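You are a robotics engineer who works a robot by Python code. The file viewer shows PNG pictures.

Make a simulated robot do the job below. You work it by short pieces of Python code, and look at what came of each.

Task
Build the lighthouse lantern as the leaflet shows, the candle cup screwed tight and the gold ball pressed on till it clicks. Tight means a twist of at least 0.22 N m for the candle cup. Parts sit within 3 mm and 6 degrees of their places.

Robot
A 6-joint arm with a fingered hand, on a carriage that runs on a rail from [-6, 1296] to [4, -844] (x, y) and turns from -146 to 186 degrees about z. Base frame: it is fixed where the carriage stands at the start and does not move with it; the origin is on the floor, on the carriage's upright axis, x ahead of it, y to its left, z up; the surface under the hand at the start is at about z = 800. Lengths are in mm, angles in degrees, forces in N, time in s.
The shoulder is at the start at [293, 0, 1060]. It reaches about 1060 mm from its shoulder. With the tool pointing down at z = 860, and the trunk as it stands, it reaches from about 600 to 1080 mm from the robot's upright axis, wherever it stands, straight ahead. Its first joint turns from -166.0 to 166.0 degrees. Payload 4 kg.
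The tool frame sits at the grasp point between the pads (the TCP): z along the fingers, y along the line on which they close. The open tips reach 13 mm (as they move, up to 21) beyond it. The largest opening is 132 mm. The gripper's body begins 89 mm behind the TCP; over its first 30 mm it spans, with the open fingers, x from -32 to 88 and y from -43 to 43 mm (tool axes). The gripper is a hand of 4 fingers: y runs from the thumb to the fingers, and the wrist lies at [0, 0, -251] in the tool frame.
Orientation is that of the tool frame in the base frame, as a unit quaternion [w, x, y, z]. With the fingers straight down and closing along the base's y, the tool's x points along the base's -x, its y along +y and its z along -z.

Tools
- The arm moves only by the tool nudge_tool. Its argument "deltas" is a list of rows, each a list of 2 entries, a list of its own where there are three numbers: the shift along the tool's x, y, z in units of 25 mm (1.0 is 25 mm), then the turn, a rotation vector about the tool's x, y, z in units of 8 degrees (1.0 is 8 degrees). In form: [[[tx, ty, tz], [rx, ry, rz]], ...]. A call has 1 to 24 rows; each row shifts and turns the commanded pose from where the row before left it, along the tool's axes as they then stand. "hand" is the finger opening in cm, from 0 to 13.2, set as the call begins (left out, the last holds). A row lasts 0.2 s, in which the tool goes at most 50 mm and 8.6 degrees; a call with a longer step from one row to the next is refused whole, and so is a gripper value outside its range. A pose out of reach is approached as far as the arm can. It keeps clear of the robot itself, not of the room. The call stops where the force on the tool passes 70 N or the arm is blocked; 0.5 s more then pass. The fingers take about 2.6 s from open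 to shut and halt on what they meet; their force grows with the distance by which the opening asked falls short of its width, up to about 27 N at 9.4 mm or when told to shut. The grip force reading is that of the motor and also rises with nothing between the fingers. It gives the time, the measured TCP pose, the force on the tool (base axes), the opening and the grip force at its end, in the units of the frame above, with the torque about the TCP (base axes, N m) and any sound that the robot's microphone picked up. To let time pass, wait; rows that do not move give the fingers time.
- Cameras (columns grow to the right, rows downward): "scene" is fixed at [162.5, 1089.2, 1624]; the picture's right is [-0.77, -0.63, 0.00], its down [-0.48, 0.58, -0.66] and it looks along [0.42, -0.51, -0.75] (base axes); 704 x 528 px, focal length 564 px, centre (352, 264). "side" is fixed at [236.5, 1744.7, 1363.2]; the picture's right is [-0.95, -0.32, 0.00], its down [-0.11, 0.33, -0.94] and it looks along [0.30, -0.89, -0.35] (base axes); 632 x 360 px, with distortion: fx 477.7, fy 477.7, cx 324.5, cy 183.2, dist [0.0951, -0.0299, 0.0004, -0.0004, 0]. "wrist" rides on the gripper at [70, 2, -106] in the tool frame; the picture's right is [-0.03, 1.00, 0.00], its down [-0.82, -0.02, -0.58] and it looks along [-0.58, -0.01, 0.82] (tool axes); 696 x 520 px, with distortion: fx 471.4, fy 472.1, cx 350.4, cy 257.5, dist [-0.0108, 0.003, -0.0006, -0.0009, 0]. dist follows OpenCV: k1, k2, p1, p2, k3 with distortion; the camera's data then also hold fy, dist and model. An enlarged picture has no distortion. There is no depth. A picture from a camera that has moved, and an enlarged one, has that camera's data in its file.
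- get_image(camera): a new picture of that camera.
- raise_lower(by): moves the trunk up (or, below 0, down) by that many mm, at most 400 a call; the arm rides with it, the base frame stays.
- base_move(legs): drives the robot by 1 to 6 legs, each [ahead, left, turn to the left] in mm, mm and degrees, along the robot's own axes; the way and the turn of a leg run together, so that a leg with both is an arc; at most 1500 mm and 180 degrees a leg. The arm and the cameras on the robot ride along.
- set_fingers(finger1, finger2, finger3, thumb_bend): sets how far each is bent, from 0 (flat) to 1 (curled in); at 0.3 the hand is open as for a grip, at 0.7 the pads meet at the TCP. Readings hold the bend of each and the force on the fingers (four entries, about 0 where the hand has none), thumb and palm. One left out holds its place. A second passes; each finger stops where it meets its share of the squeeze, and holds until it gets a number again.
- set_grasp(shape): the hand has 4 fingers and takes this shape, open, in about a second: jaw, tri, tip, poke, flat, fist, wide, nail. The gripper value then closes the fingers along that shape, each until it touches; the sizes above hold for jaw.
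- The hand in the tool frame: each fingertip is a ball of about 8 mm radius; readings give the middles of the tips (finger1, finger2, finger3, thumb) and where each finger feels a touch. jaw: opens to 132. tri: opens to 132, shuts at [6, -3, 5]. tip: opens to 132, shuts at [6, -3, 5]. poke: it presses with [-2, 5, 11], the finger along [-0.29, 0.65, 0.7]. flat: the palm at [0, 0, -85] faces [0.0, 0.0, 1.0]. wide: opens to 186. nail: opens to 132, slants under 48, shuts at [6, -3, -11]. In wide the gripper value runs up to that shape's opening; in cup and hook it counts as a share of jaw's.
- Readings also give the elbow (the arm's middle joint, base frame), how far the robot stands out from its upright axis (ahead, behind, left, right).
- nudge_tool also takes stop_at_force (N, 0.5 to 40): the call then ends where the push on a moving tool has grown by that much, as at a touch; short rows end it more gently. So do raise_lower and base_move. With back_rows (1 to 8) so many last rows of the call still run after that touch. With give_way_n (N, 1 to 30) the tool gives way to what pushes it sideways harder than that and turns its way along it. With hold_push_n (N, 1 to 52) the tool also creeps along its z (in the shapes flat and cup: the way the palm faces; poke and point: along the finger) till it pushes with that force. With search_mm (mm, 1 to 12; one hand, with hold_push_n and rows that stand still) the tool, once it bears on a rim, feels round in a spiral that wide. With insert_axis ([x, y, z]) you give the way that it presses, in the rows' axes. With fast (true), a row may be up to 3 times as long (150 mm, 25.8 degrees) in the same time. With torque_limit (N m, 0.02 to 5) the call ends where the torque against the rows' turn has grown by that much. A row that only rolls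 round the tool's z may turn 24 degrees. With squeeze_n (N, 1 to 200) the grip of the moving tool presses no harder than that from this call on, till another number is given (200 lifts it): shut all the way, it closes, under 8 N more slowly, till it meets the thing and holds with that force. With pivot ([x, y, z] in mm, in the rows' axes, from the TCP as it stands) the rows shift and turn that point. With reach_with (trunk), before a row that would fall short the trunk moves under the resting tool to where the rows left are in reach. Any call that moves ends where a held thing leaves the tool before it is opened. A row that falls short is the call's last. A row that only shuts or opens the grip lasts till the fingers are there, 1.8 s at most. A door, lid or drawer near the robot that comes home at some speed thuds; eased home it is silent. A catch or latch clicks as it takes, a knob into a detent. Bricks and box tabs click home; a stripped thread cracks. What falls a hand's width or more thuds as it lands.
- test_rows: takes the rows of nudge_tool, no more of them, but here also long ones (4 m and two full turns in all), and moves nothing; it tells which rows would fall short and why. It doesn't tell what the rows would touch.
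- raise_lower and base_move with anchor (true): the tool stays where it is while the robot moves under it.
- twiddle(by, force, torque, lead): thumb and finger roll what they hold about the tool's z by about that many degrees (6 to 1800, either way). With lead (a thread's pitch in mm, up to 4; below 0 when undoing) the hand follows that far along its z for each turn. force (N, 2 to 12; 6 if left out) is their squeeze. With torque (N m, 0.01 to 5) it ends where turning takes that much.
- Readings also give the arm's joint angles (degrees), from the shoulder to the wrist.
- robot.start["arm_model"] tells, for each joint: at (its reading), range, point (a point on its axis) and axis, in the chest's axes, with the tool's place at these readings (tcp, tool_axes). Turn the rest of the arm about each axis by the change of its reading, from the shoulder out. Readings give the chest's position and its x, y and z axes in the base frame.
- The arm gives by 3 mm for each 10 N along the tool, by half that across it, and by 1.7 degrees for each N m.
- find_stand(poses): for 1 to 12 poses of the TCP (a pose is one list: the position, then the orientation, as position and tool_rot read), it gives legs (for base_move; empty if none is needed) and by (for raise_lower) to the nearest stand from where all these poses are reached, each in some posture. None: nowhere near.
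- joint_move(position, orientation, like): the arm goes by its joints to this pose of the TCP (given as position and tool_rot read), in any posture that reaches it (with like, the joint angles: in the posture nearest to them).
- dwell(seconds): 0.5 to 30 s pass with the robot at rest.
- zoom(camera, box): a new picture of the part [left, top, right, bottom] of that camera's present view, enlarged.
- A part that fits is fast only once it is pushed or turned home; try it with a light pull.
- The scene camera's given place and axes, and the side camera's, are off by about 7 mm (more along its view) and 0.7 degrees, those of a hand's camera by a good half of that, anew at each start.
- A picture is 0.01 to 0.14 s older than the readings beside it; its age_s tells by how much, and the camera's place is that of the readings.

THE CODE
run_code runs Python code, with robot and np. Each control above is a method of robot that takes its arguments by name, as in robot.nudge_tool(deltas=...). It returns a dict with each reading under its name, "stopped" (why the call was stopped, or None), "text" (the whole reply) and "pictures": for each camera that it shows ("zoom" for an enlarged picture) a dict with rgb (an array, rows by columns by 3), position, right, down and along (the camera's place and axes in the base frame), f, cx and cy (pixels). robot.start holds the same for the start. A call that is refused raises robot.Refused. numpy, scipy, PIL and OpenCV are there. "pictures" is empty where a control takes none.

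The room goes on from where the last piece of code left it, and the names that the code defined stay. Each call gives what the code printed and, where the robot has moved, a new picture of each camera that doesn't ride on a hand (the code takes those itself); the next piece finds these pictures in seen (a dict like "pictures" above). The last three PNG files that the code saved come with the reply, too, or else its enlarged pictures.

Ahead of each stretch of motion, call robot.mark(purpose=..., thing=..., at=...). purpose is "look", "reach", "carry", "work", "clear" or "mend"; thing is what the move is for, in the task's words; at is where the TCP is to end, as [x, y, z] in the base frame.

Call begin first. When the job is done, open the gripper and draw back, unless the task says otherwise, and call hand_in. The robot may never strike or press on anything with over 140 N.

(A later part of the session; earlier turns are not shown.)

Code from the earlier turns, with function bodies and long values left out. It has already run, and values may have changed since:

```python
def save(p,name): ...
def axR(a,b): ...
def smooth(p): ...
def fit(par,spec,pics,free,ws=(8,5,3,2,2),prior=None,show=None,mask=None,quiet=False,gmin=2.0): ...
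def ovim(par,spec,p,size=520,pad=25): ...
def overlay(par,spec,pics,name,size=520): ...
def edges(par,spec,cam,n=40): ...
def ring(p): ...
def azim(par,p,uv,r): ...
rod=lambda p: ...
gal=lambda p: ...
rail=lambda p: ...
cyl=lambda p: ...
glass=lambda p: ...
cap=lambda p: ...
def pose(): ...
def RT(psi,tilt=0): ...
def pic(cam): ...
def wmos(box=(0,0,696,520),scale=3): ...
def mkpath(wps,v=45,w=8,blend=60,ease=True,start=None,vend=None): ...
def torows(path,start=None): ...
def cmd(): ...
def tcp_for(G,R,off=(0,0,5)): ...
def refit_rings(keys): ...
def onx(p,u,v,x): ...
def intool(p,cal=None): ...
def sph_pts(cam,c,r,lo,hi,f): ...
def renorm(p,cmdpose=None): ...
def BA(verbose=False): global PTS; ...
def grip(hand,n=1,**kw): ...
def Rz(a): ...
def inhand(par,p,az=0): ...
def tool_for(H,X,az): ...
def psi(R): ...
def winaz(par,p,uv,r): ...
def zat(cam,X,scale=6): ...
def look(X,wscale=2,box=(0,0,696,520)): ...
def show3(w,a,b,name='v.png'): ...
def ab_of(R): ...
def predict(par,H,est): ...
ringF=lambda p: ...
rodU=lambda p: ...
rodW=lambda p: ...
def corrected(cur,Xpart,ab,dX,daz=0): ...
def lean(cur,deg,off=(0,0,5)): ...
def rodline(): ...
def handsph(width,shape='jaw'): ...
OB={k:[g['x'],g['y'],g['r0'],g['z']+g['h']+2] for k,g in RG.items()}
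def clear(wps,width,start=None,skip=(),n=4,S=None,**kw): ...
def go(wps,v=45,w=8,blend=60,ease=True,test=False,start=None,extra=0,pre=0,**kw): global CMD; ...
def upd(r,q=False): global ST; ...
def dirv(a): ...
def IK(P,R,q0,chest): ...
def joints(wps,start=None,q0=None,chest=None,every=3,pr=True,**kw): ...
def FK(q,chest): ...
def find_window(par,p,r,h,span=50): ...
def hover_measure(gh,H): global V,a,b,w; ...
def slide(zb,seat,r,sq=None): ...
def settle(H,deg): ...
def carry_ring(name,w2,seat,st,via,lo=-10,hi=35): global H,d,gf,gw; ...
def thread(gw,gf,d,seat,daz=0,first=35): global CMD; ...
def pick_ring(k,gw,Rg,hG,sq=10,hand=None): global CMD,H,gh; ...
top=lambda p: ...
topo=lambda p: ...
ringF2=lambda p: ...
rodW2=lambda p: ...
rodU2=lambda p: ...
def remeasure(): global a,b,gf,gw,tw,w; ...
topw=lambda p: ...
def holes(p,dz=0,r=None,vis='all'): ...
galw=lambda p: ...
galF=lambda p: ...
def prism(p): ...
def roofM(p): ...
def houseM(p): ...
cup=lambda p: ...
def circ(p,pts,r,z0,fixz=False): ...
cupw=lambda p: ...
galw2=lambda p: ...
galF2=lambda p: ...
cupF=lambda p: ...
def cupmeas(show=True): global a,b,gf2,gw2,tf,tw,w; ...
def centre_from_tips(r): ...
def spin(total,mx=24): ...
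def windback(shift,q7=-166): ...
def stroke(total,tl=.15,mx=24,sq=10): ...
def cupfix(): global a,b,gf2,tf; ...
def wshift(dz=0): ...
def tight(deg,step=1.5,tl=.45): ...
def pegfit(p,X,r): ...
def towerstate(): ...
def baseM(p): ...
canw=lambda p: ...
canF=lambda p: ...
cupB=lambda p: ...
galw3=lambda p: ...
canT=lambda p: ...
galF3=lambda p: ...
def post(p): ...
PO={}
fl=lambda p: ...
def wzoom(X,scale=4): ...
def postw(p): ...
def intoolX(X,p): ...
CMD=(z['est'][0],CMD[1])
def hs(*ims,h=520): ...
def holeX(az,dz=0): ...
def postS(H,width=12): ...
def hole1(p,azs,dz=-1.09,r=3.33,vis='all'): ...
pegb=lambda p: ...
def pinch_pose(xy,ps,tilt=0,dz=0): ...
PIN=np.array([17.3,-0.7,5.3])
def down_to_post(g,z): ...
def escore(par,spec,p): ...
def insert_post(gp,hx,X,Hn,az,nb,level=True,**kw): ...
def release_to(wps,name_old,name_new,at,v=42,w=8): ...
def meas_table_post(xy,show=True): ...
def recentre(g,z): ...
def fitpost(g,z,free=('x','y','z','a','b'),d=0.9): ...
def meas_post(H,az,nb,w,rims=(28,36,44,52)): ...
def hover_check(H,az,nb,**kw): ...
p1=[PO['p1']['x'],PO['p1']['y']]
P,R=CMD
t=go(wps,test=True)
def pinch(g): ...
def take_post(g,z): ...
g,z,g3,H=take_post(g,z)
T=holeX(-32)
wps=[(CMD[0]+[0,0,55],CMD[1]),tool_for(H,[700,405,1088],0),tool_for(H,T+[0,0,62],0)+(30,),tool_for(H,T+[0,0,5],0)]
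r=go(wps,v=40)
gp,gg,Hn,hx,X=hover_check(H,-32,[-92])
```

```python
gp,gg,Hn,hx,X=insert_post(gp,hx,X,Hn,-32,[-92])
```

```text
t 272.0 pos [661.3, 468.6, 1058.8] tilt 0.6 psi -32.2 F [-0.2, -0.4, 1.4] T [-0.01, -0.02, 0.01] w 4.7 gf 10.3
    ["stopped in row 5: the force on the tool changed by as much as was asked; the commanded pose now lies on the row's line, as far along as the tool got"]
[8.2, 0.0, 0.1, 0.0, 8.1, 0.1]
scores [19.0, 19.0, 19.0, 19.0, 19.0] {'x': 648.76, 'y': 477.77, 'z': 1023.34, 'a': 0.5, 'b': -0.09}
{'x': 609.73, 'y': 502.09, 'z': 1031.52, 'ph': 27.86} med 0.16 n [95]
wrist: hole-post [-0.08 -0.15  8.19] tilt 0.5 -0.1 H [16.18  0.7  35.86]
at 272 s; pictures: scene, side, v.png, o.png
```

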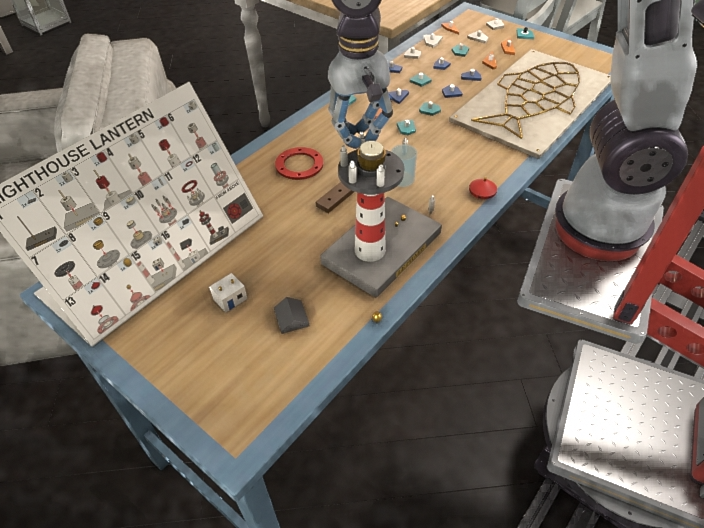

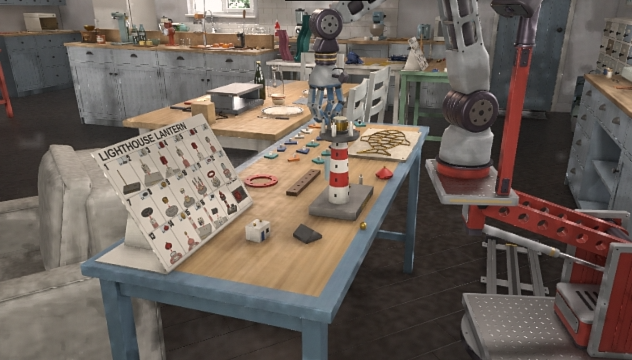

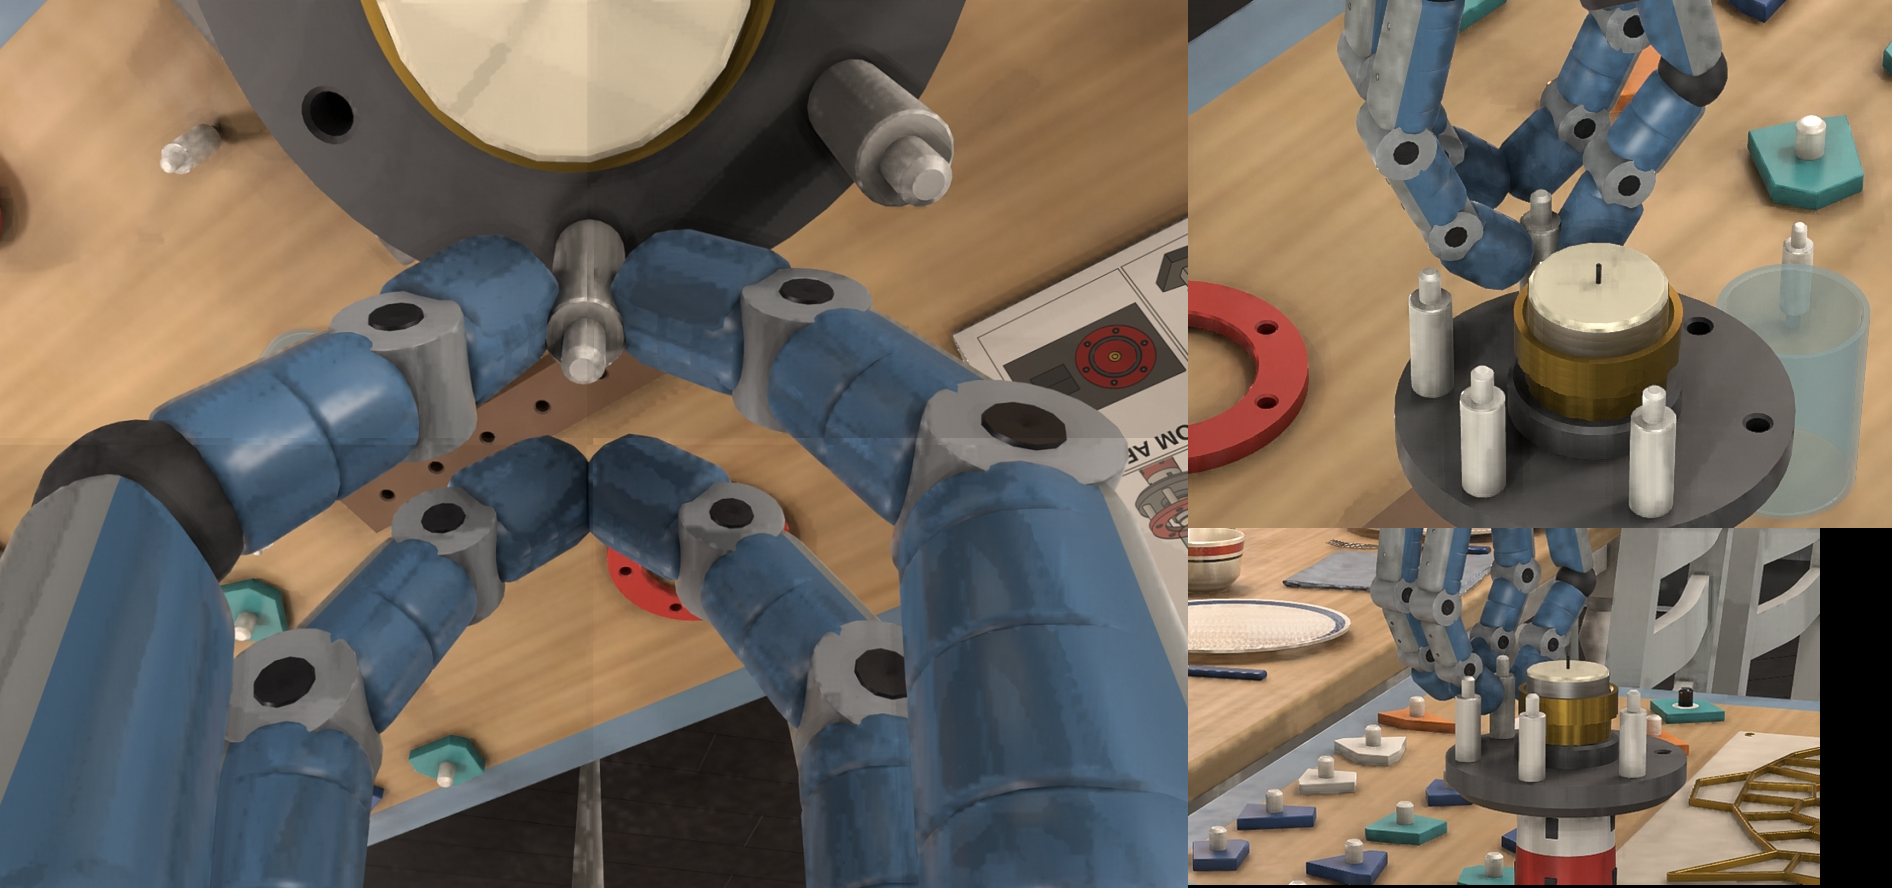

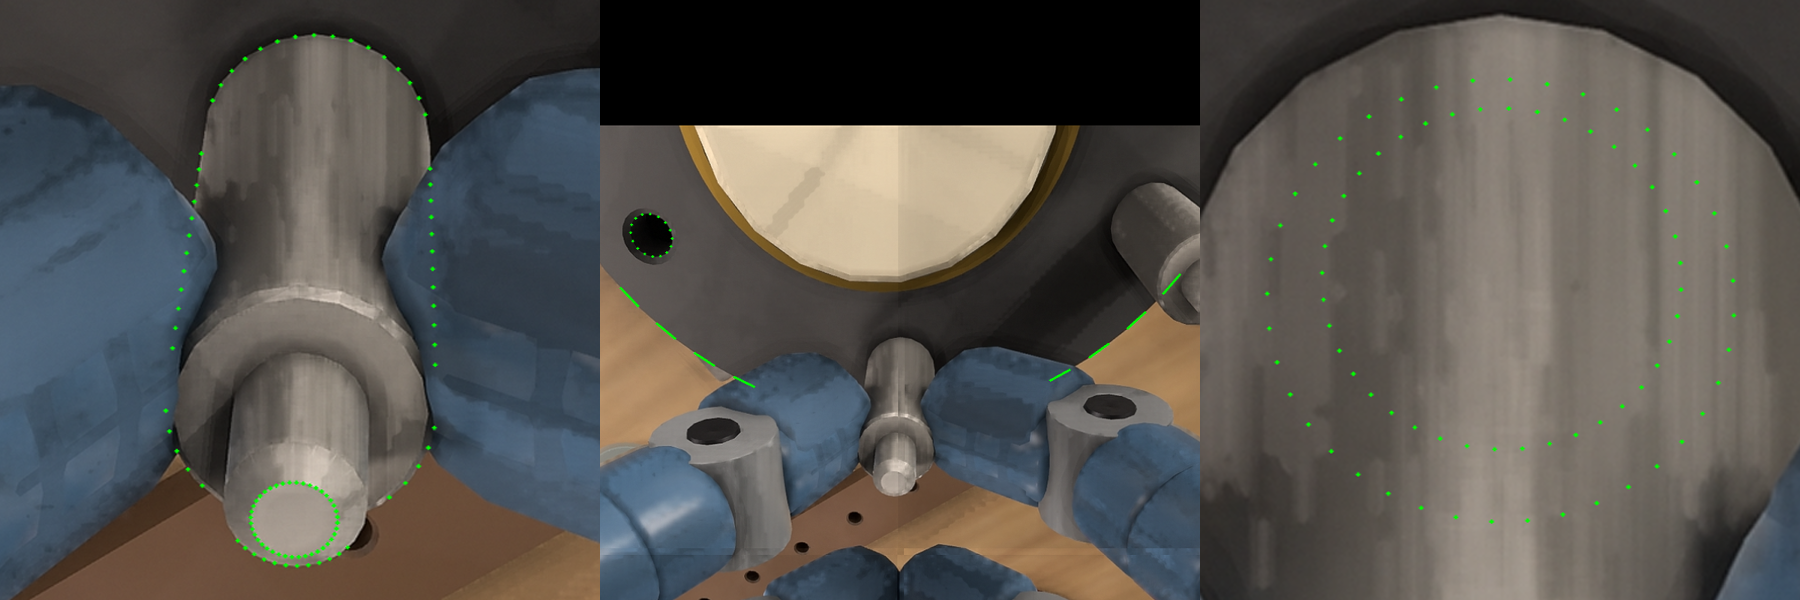

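```python
OB['q-32']=[*holeX(-32)[:2],6,1071,1032]
p2=[754.5,187.0];P,R=CMD
wps=[(P+[0,0,45],R,18),(np.array([700,380,1095]),RT(-52)),pinch_pose(p2,-90,0,140),pinch_pose(p2,-92,0,32)]
clear(wps+[pinch_pose(p2,-92,0,0)],26,skip=('p2',),n=7);joints(wps);t=go(wps,test=True);print(t)
assert 'every row' in t
r=release_to(wps,'fourth white post','fifth white post',pinch_pose(p2,-92)[0],v=44,w=8.3)
g,z=meas_table_post(p2)
```

```text
clear q-32 (3.2, [661.0, 469.0, 1077.0], [18.0, 21.0, 5.0])
  clear q28 (9.8, [661.0, 469.0, 1065.0], [18.0, 28.0, -10.0])
  clear cupT (15.8, [661.0, 469.0, 1065.0], [18.0, 21.0, 5.0])
  clear gal (16.8, [661.0, 469.0, 1065.0], [18.0, 21.0, 5.0])
  clear boss (19.4, [661.0, 469.0, 1065.0], [18.0, 21.0, 5.0])
  clear candle (19.8, [661.0, 469.0, 1065.0], [18.0, 21.0, 5.0])
  clear table (21.8, [755.0, 170.0, 837.0], [18.0, 21.0, 5.0])
 min [-20.   7.   0. 107.  -1.  33. -23.   0.] max [ 20.  28.   0. 119.  -0.  65.  -3.   0.] step [3. 2. 0. 2. 0. 3. 1.] end [ 20.  28.   0. 119.  -0.  33.  -3.]
13 rows: every row is in reach
t 273.6 pos [661.4, 468.6, 1058.5] tilt 0.7 psi -32.3 F [0.3, -0.3, 0.4] T [0.01, -0.05, -0.01] w 26.5 gf 0.0
    ['mean force: [-0.05, 0.03, 0.23]']
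    [0.0, 0.1, 0.0, 0.0, 0.0, 0.0] [[17.3, 20.8, 5.2], [-17.6, 21.2, 4.9], [-17.0, -21.3, 4.8], [17.6, -21.2, 4.6]]
t 276.7 pos [755.2, 173.2, 868.5] tilt 0.4 psi -91.8 F [-0.7, 0.4, 0.1] T [-0.02, 0.01, 0.01] w 26.1 gf 0.0
   err [ 0.6   3.51 -0.8 ] [0.17 0.32 0.22] 13 rows
scores [22.6, 22.6, 22.6, 22.6, 22.6] {'x': 752.99, 'y': 186.9, 'z': 802.27, 'a': 0.0, 'b': 0.0}
pinch pt in tool [14.64 -1.78 35.5 ]
at 277 s; pictures: scene, side, o.png
```

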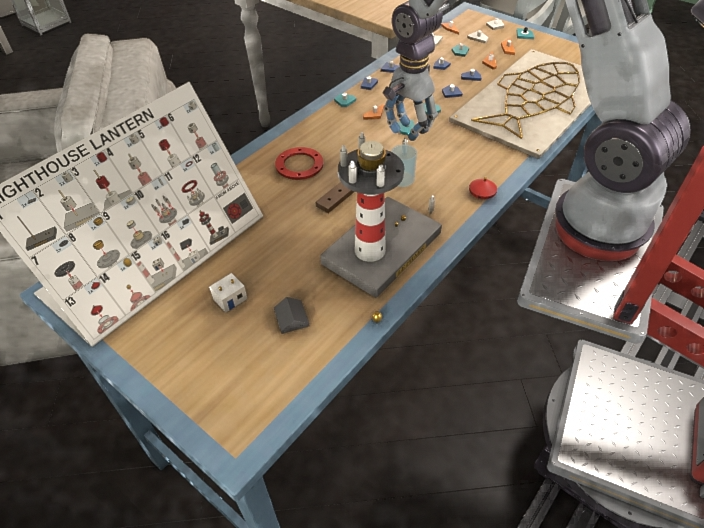

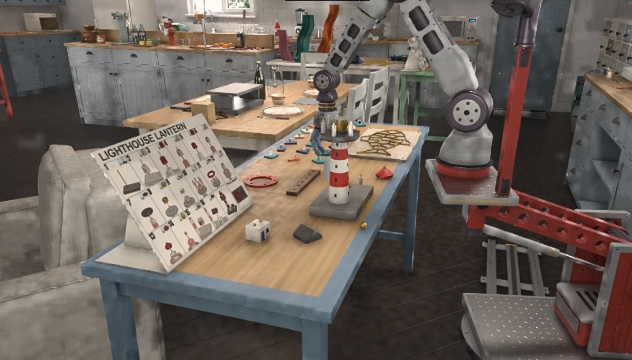

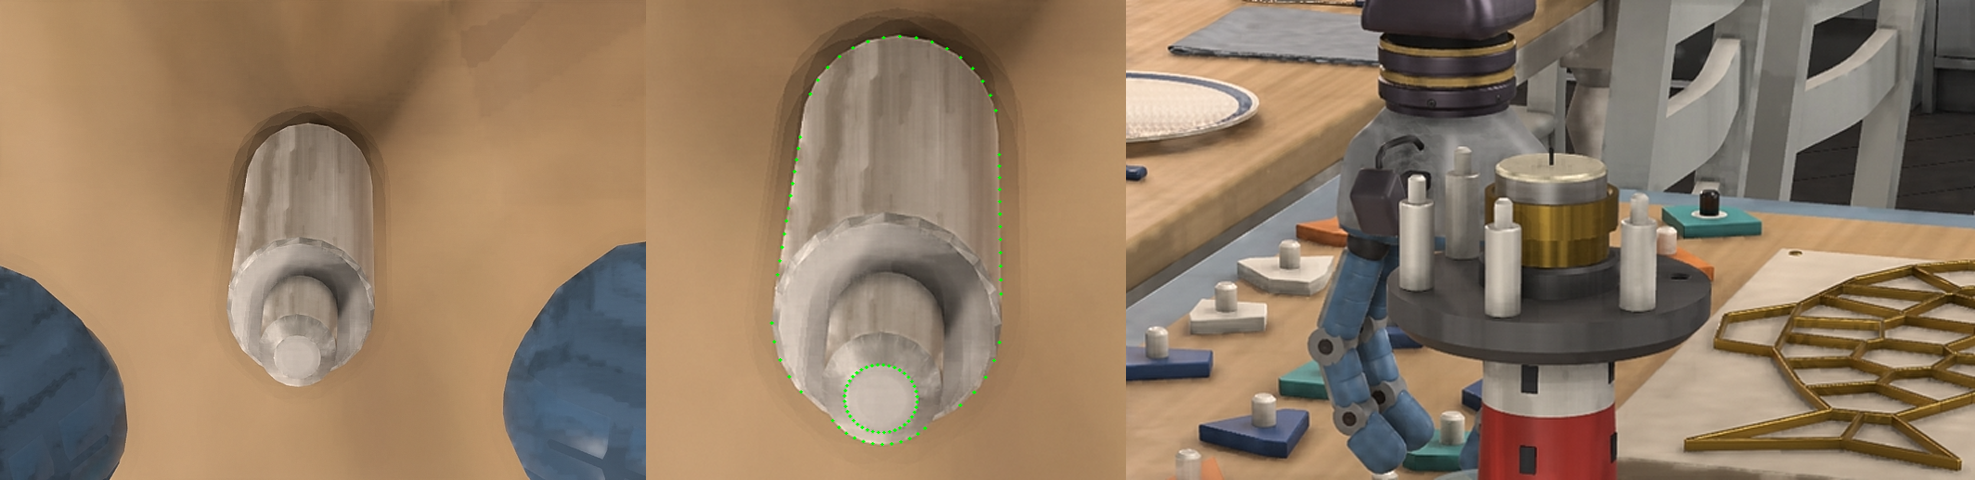

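```python
g,z,g3,H=take_post(g,z);OB.pop('p2',None)
T=holeX(-92)
wps=[(CMD[0]+[0,0,110],CMD[1]),tool_for(H,[640,385,1088],0),tool_for(H,T+[0,0,62],0)+(30,),tool_for(H,T+[0,0,5],0)]
clear(wps,12,S=postS(H),n=7);joints(wps)
```

```text
t 278.1 pos [755.0, 170.4, 839.2] tilt 0.2 psi -91.8 F [1.0, 1.0, -0.6] T [0.0, 0.03, 0.02] w 26.1 gf 0.0
   err [1.73 3.28 0.09] [0.16 0.16 0.22] 4 rows
scores [19.1, 19.1, 19.1, 19.1, 19.1] {'x': 752.67, 'y': 186.56, 'z': 802.43, 'a': 0.0, 'b': 0.0}
pinch pt in tool [16.62 -2.09  5.73]
t 279.4 pos [754.9, 170.4, 839.2] tilt 0.2 psi -91.8 F [0.2, 0.6, -0.1] T [-0.01, 0.02, -0.03] w 4.0 gf 3.2
    ['mean force: [0.06, -0.09, -0.03]']
    [0.6, 0.0, 0.0, 0.0, 0.7, 0.0] [[17.7, 12.6, 5.7], [-18.3, 7.4, 5.9], [-17.4, -7.2, 6.3], [17.2, -12.9, 5.2]]
t 280.1 pos [754.9, 170.4, 839.1] tilt 0.2 psi -91.8 F [0.1, 0.3, -0.3] T [-0.02, -0.02, -0.03] w 5.2 gf 6.1
    ['mean force: [-0.27, 0.25, 0.24]']
    [4.5, 0.1, 0.1, 0.0, 4.5, 0.0] [[17.7, 10.6, 4.6], [-18.0, 5.7, 3.8], [-17.7, -6.7, 3.9], [17.8, -11.7, 5.1]]
scores [12.1, 12.1, 11.5, 11.2, 10.3] {'x': 753.62, 'y': 185.27, 'z': 801.07, 'a': -0.39, 'b': -0.09}
H [15.29 -0.98 38.03]
  clear gal (4.3, [609.0, 442.0, 1075.0], [15.0, -1.0, 35.0])
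  clear table (6.1, [753.0, 167.0, 845.0], [15.0, -1.0, 35.0])
  clear cupT (13.0, [609.0, 442.0, 1075.0], [18.0, -14.0, 5.0])
  clear q-32 (14.7, [609.0, 442.0, 1075.0], [18.0, 17.0, -2.0])
  clear candle (16.6, [609.0, 442.0, 1075.0], [18.0, -14.0, 5.0])
  clear boss (16.7, [609.0, 442.0, 1075.0], [15.0, -1.0, 24.0])
  clear W1 (29.5, [609.0, 442.0, 1075.0], [15.0, -1.0, 35.0])
 min [-20.  -1.   0. 113.  -0.  32.  -3.   0.] max [ 20.  29.   0. 119.   1.  68.  36.   0.] step [3. 2. 0. 2. 0. 3. 3.] end [-20.   2.   0. 119.   1.  59.  36.]
at 280 s; pictures: scene, side, o.png
```

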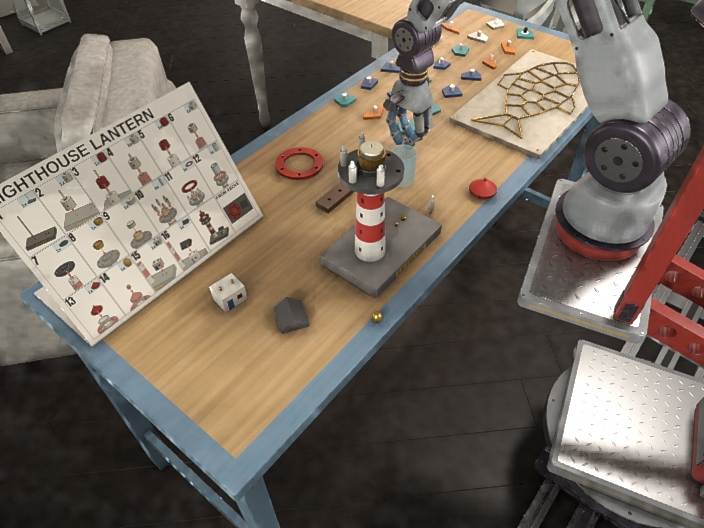

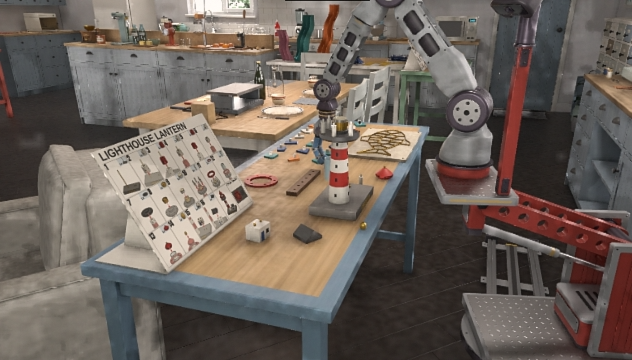

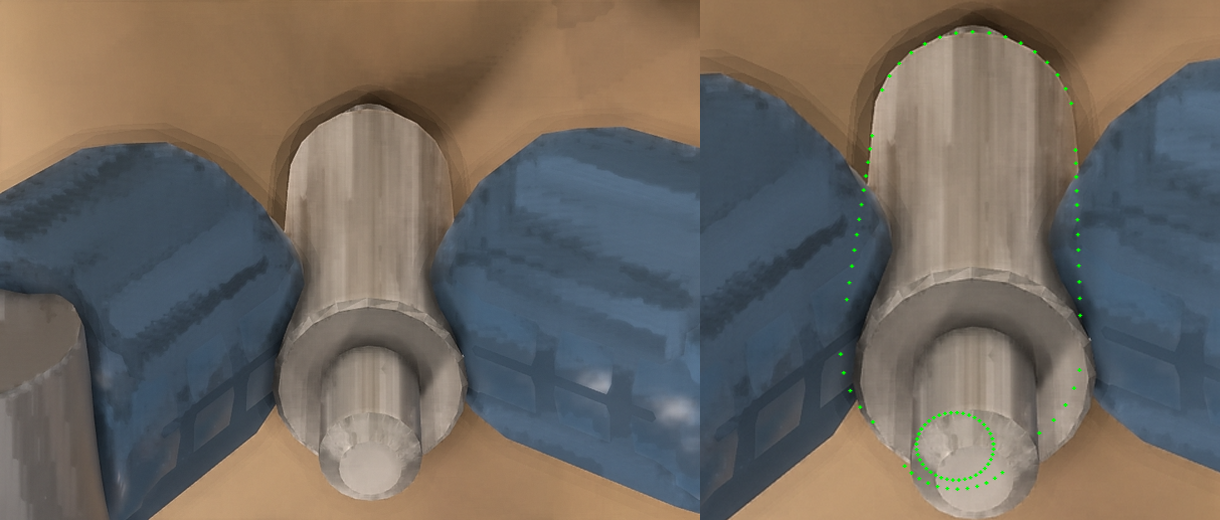

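```python
def fitpost(g,z,free=('x','y','z','a','b'),d=3.0):
    R=z['est'][1];o=np.array([g['x'],g['y'],g['z']]);ax=axR(g['a'],g['b'])[:,2]
    top=lambda p:[('c',p['h2c'],p['rp'],(130,230)),('c',p['h2'],p['rt'],'all'),('c',p['h1c'],p['R'],(-50,50)),('c',p['h1c'],p['R'],(110,135)),('c',p['h1c'],p['R'],(225,250))]
    bot=lambda p:[('c',p['h0'],p['R'],(-80,80))]
    def best(spec,n):
        G=np.arange(-d,d+.01,.2);sc=[]
        for dx in G:
            for dy in G:
                s=R@np.array([dx,dy,0]);sc.append((escore(dict(g,x=o[0]+s[0],y=o[1]+s[1],z=o[2]+s[2]),spec,z),dx,dy))
        sc.sort(reverse=True);out=[]
        for s in sc:
            if all(np.hypot(s[1]-t[1],s[2]-t[2])>.5 for t in out):out.append(s)
            if len(out)==n:break
        return [R@np.array([s[1],s[2],0]) for s in out]
    out=[]
    for st in best(top,3):
        for sb in (best(bot,2) if 'a' in free and st is not None and not out else SB if 'a' in free else [st]):
            if 'a' in free and not out: SB=best(bot,2)
            t_=o+45*ax+st;b_=o+9.4*ax+sb;a2=(t_-b_)/np.linalg.norm(t_-b_);aa,bb=ab_of(np.stack([a2]*3,1));o2=b_-9.4*a2
            q=dict(g,x=o2[0],y=o2[1],z=o2[2],a=aa,b=bb)
            q=fit(q,postw,[z],list(free),ws=(6,4,3,2),quiet=True);out.append((escore(q,postw,z),q))
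    out.sort(key=lambda t:-t[0]);q=out[0][1];print('scores',[round(float(o[0]),1) for o in out[:5]],{k:round(float(q[k]),2) for k in 'xyzab'});return q
z=wzoom([g['x'],g['y'],826]);g3=fitpost(g,z);H=inhand(g3,z);print(H[0]);save(hs(z['rgb'],ovim(g3,postw,z)),'o.png')
```

```text
scores [18.3, 18.3, 14.9, 14.6, 14.1] {'x': 753.41, 'y': 186.23, 'z': 802.56, 'a': 1.88, 'b': 1.23}
[16.26 -1.23 36.53]
at 280 s; pictures: o.png
```

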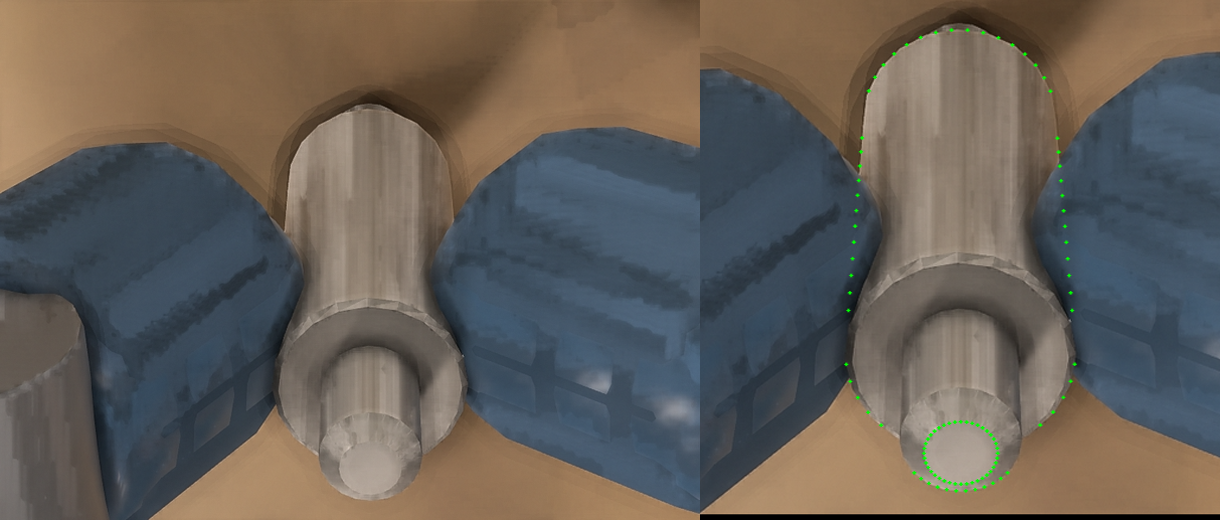

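```python
wps=[(CMD[0]+[0,0,110],CMD[1]),tool_for(H,[640,385,1088],0),tool_for(H,T+[0,0,62],0)+(30,),tool_for(H,T+[0,0,5.5],0)]
robot.mark(purpose='carry',thing='fifth white post',at=tool_for(H,T+[0,0,-9],0)[0].round().tolist())
r=go(wps,v=38);print(r['finger forces'])
gp,gg,Hn,hx,X=hover_check(H,-92,[-152])
```

```text
t 283.8 pos [610.0, 444.0, 1074.4] tilt 1.7 psi -91.8 F [0.3, 0.9, -0.8] T [0.01, 0.04, 0.01] w 5.3 gf 10.5
   err [ 1.98  1.43 -0.43] [ 0.37  0.07 -0.03] 16 rows
[8.5, 0.0, 0.1, 0.0, 8.3, 0.0]
scores [17.7, 17.7, 17.7, 17.7, 17.7] {'x': 609.55, 'y': 459.06, 'z': 1038.13, 'a': 0.44, 'b': 0.37}
{'x': 608.63, 'y': 501.3, 'z': 1031.89, 'ph': 27.9} med 0.16 n [101]
wrist: hole-post [-2.61 -3.73 -6.23] tilt 0.4 0.4 H [16.02 -1.16 36.22]
at 284 s; pictures: scene, side, v.png, o.png
```

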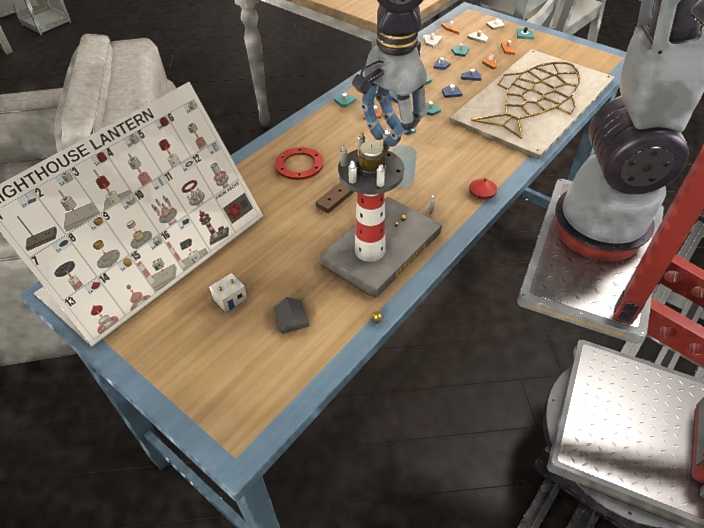

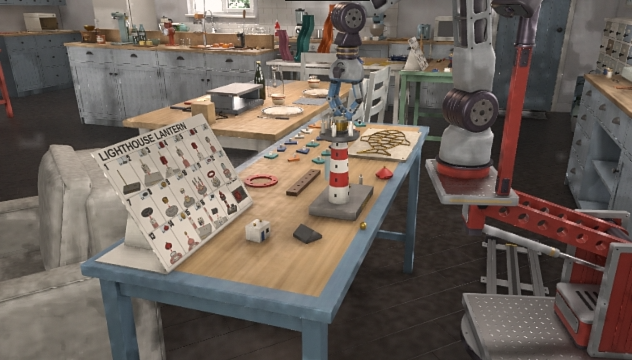

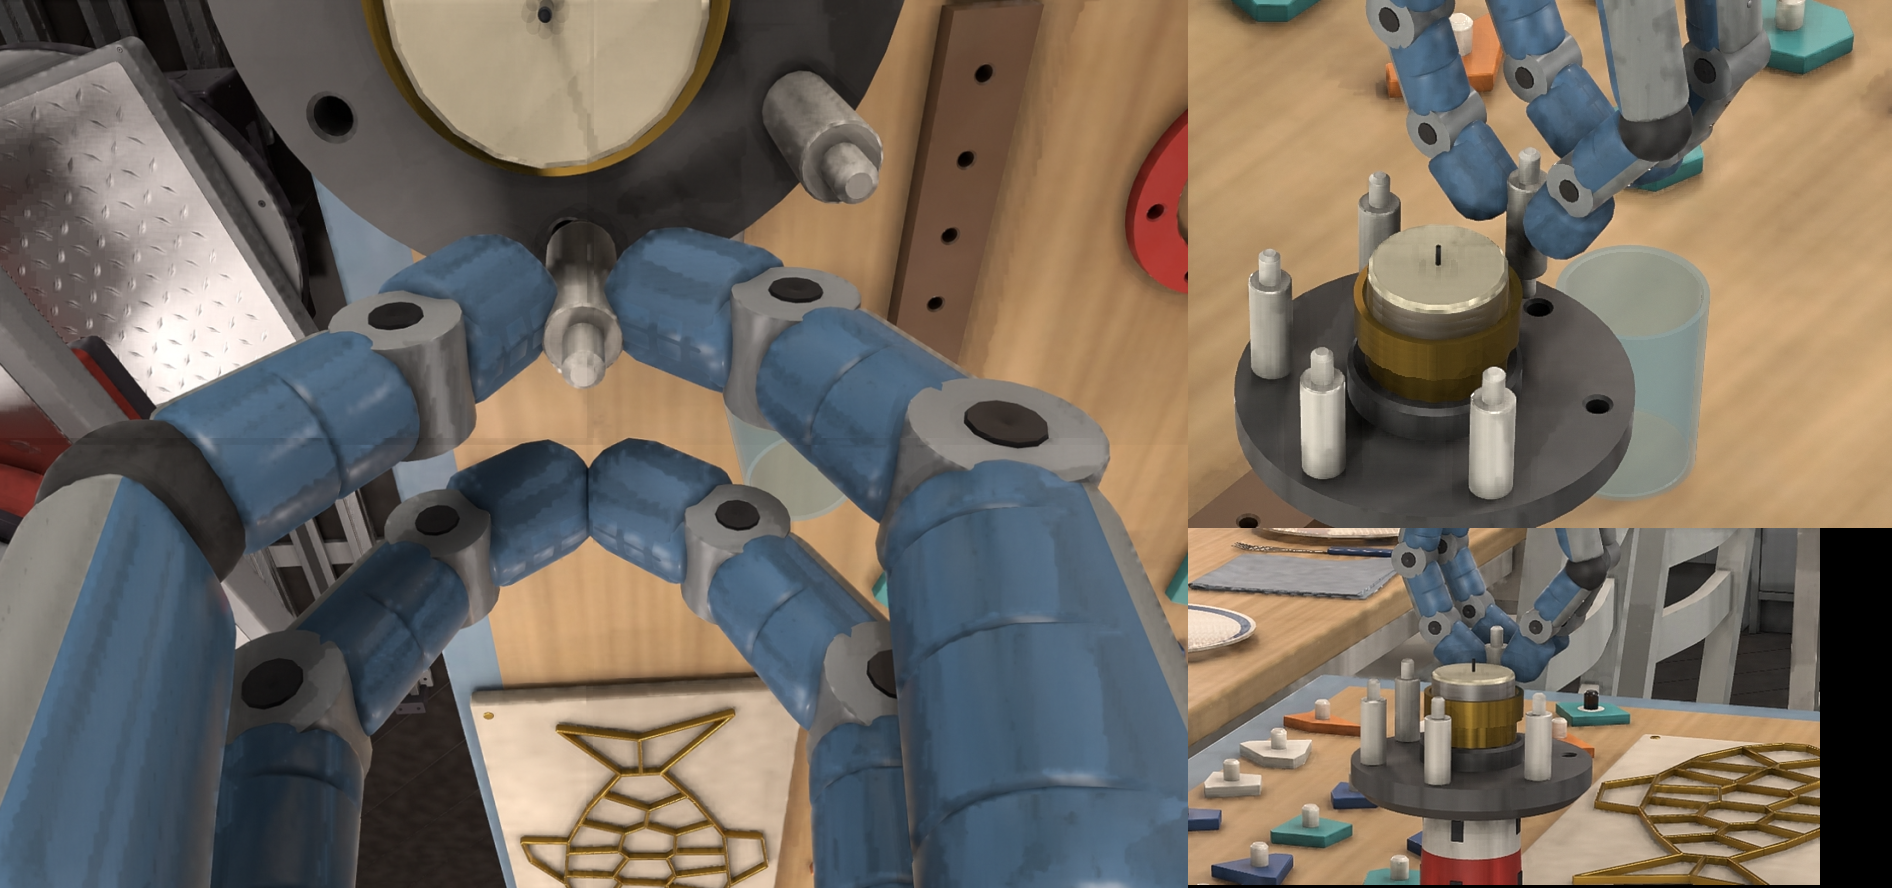

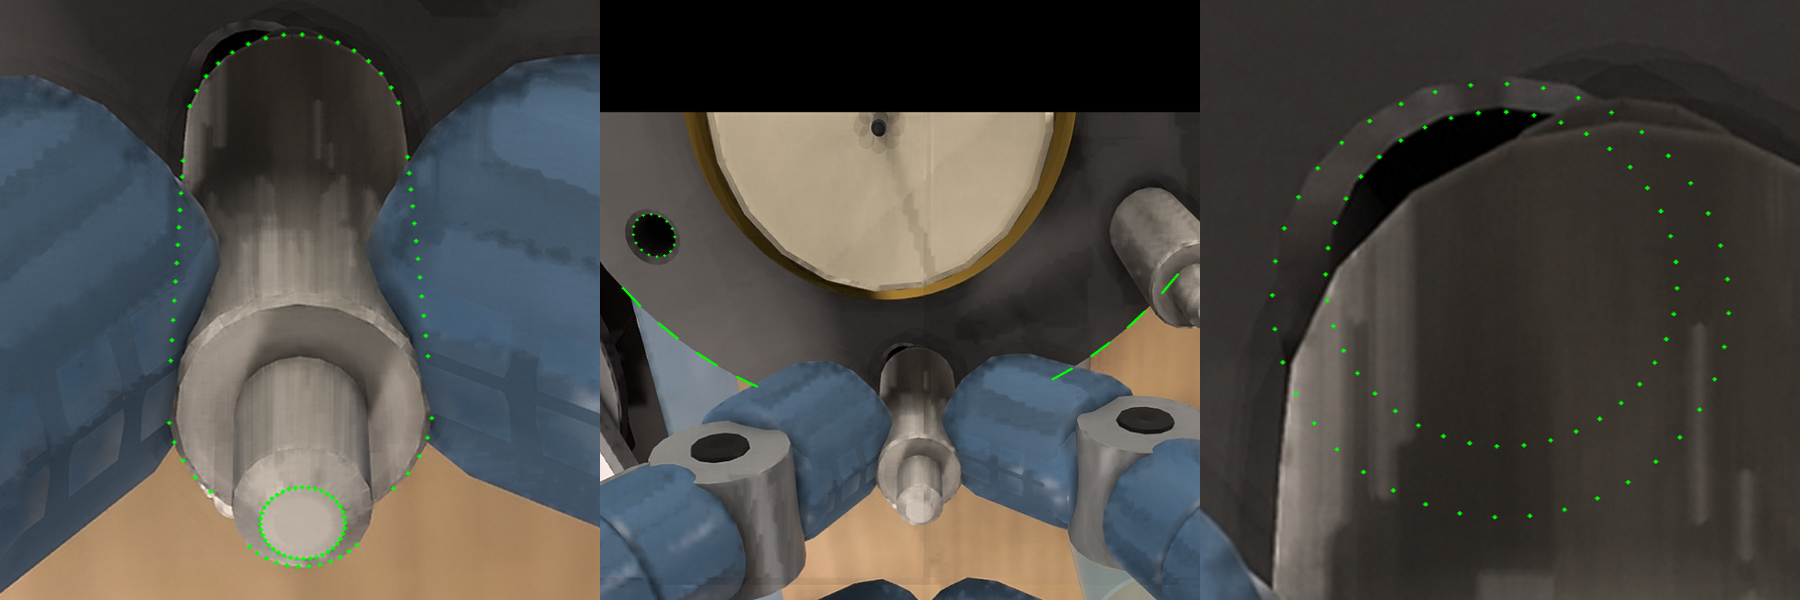

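```python
gp,gg,Hn,hx,X=insert_post(gp,hx,X,Hn,-92,[-152])
```

```text
t 285.6 pos [605.3, 441.1, 1060.1] tilt 1.6 psi -91.8 F [0.0, -0.5, 1.3] T [0.02, 0.02, 0.01] w 5.2 gf 10.0
    ["stopped in row 5: the force on the tool changed by as much as was asked; the commanded pose now lies on the row's line, as far along as the tool got"]
[9.4, 0.1, 0.0, 0.0, 9.0, 0.1]
scores [18.9, 18.9, 18.9, 18.9, 15.0] {'x': 606.5, 'y': 457.74, 'z': 1023.58, 'a': 3.08, 'b': -0.85}
{'x': 608.29, 'y': 503.23, 'z': 1031.64, 'ph': 28.02} med 0.16 n [92]
wrist: hole-post [ 0.2  -0.48  8.06] tilt 3.1 -0.9 H [17.55 -0.42 35.82]
at 286 s; pictures: scene, side, v.png, o.png
```

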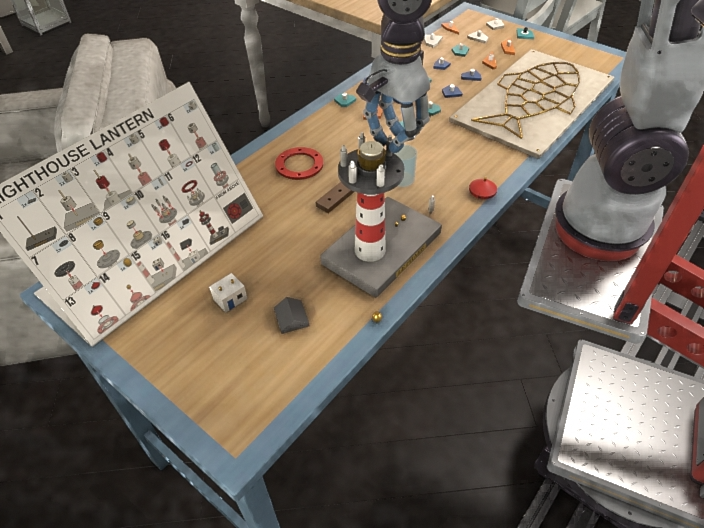

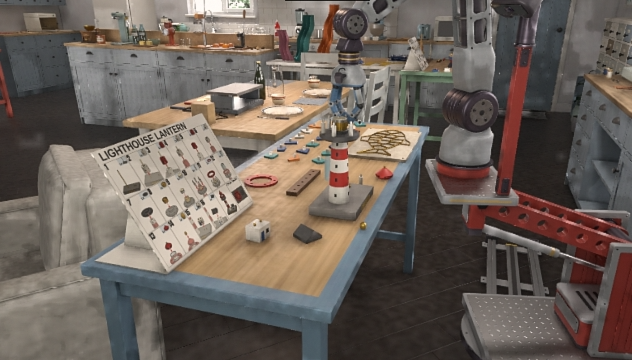

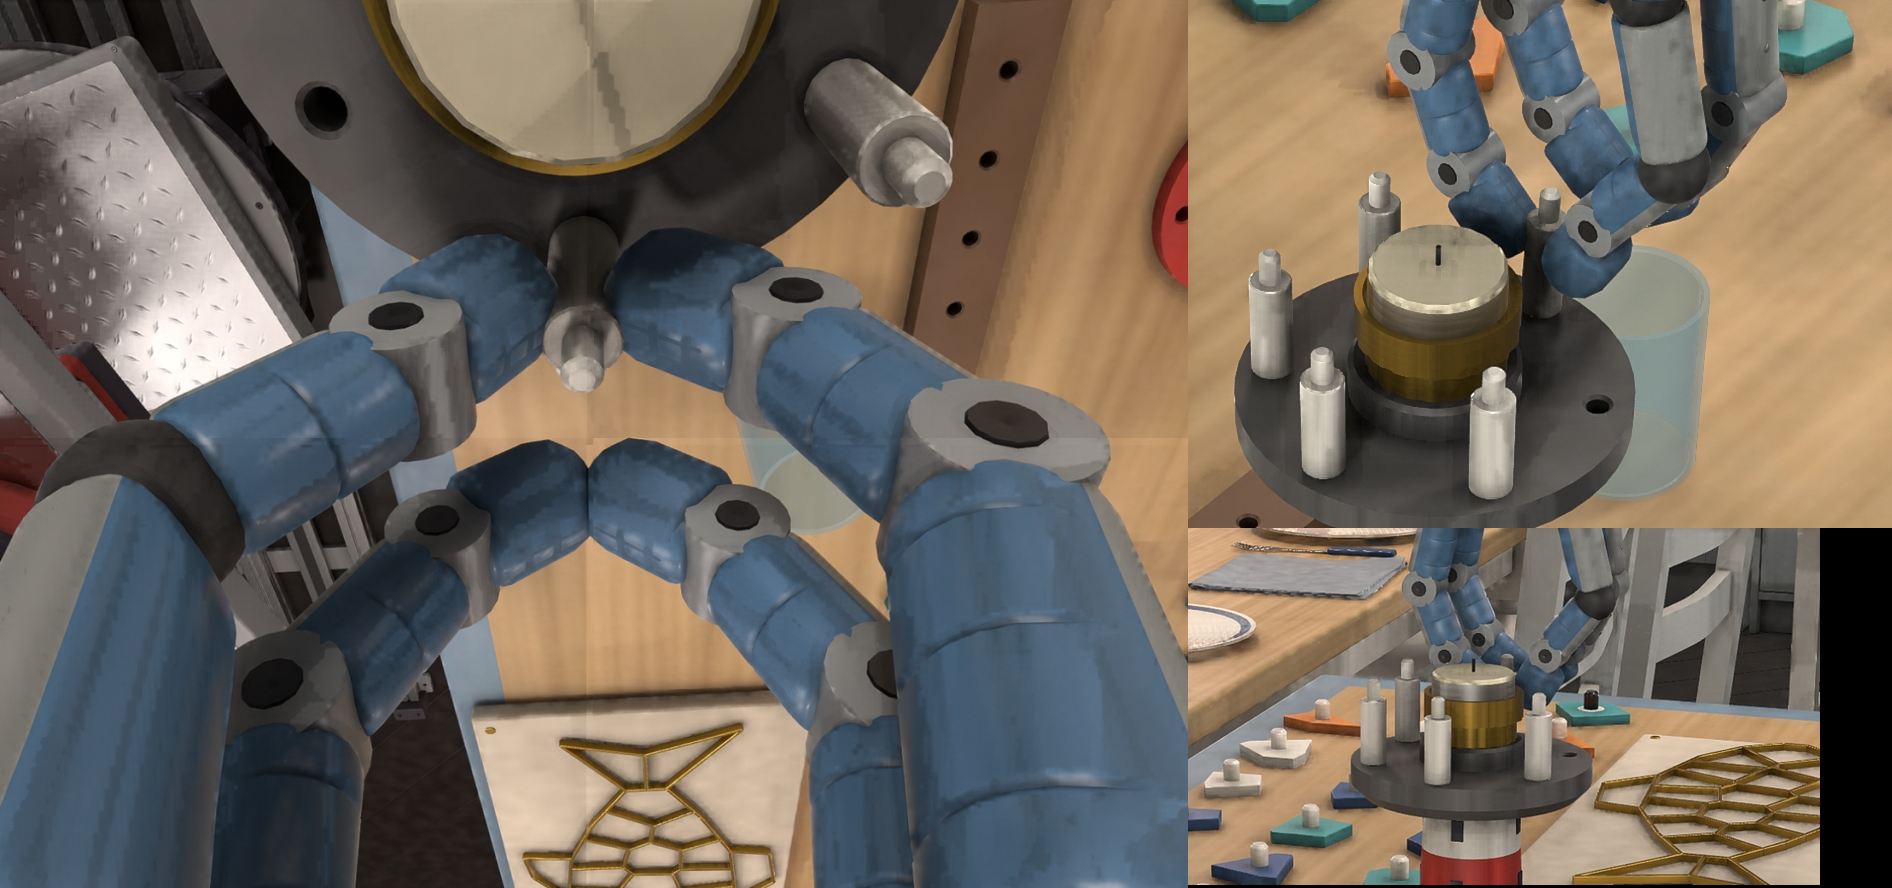

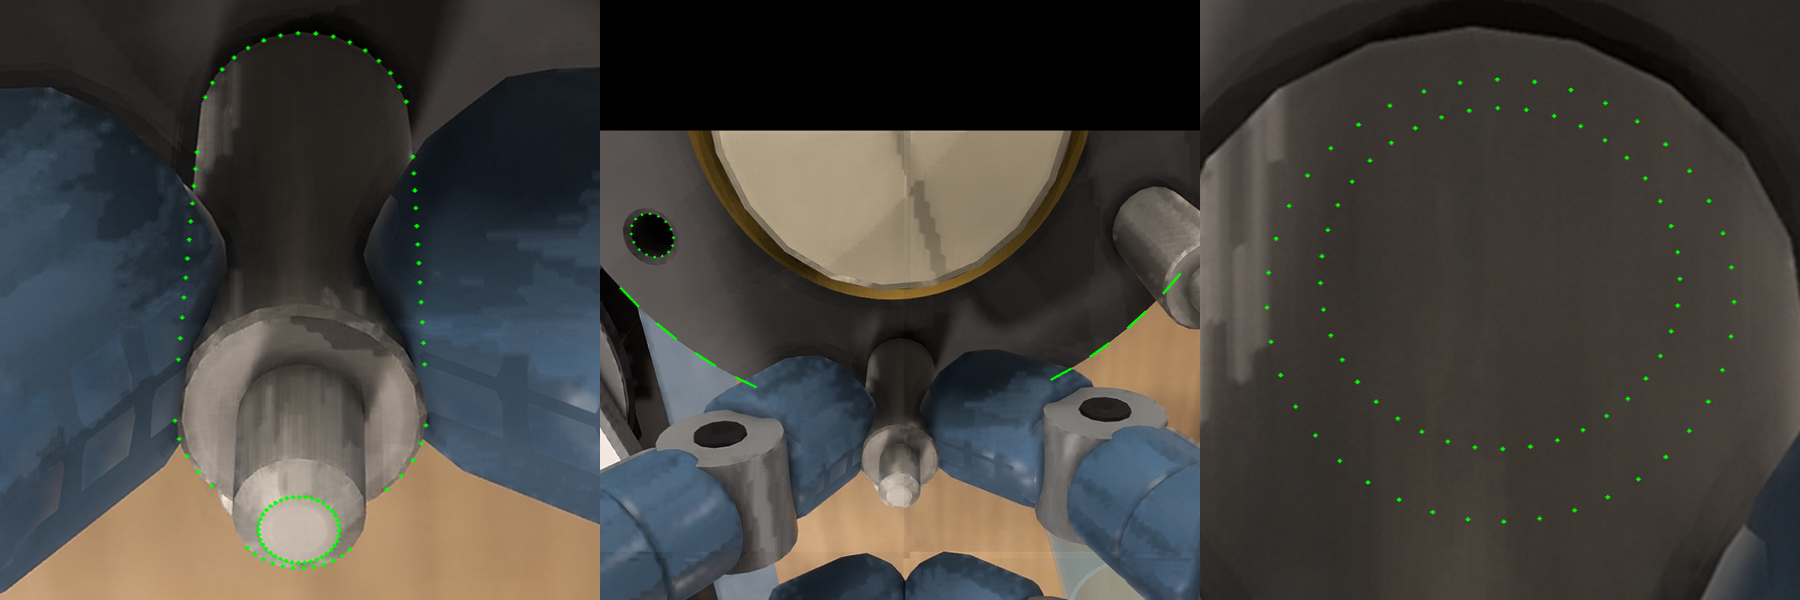

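```python
OB['q-92']=[*holeX(-92)[:2],6,1071,1032]
p6=[591.5,314.6];P,R=CMD
wps=[(P+[0,0,42],R,16),(np.array([600,350,1080]),RT(-92)),pinch_pose(p6,-92,0,130),pinch_pose(p6,-92,0,32)]
clear(wps+[pinch_pose(p6,-92,0,0)],26,skip=('p6',),n=7);joints(wps+[pinch_pose(p6,-92,0,0)]);t=go(wps+[pinch_pose(p6,-92,0,-3)],test=True);print(t)
assert 'every row' in t
r=release_to(wps,'fifth white post','sixth white post',pinch_pose(p6,-92)[0],v=42,w=8.3)
g,z=meas_table_post(p6)
```

```text
clear q-92 (3.5, [605.0, 441.0, 1072.0], [18.0, 21.0, 5.0])
  clear q-32 (10.2, [605.0, 441.0, 1066.0], [18.0, 28.0, -10.0])
  clear cupT (15.8, [605.0, 441.0, 1072.0], [18.0, 21.0, 5.0])
  clear gal (17.6, [605.0, 441.0, 1066.0], [18.0, -21.0, 5.0])
  clear candle (19.8, [605.0, 441.0, 1078.0], [18.0, 21.0, 5.0])
  clear boss (20.3, [605.0, 441.0, 1066.0], [18.0, 21.0, 5.0])
  clear table (21.8, [592.0, 297.0, 837.0], [18.0, 21.0, 5.0])
 min [-22.  -4.   0. 117.  -2.  14.  17.   0.] max [ -1.  21.   0. 145.  -0.  63.  40.   0.] step [3. 4. 0. 2. 1. 4. 3.] end [ -1.  21.   0. 145.  -0.  14.  17.]
11 rows: every row is in reach
t 286.9 pos [604.7, 439.9, 1060.5] tilt 1.7 psi -91.8 F [-0.5, -0.1, 0.0] T [0.0, 0.0, -0.01] w 25.5 gf 0.1
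    ['mean force: [0.3, 0.19, 0.58]']
    [0.1, 0.0, 0.1, 0.0, 0.1, 0.0] [[17.8, 21.3, 5.0], [-18.2, 20.7, 4.3], [-17.4, -20.0, 5.2], [17.7, -21.0, 5.0]]
t 289.3 pos [589.3, 296.6, 865.8] tilt 0.4 psi -91.8 F [-0.1, 0.8, 0.8] T [0.03, 0.01, 0.03] w 25.5 gf 0.0
   err [-2.3  -0.69 -3.5 ] [ 0.32 -0.17  0.22] 10 rows
scores [19.2, 9.4, 6.8] {'x': 591.04, 'y': 316.28, 'z': 803.93, 'a': 0.0, 'b': 0.0}
pinch pt in tool [18.93  0.63 32.71]
at 289 s; pictures: scene, side, o.png
```

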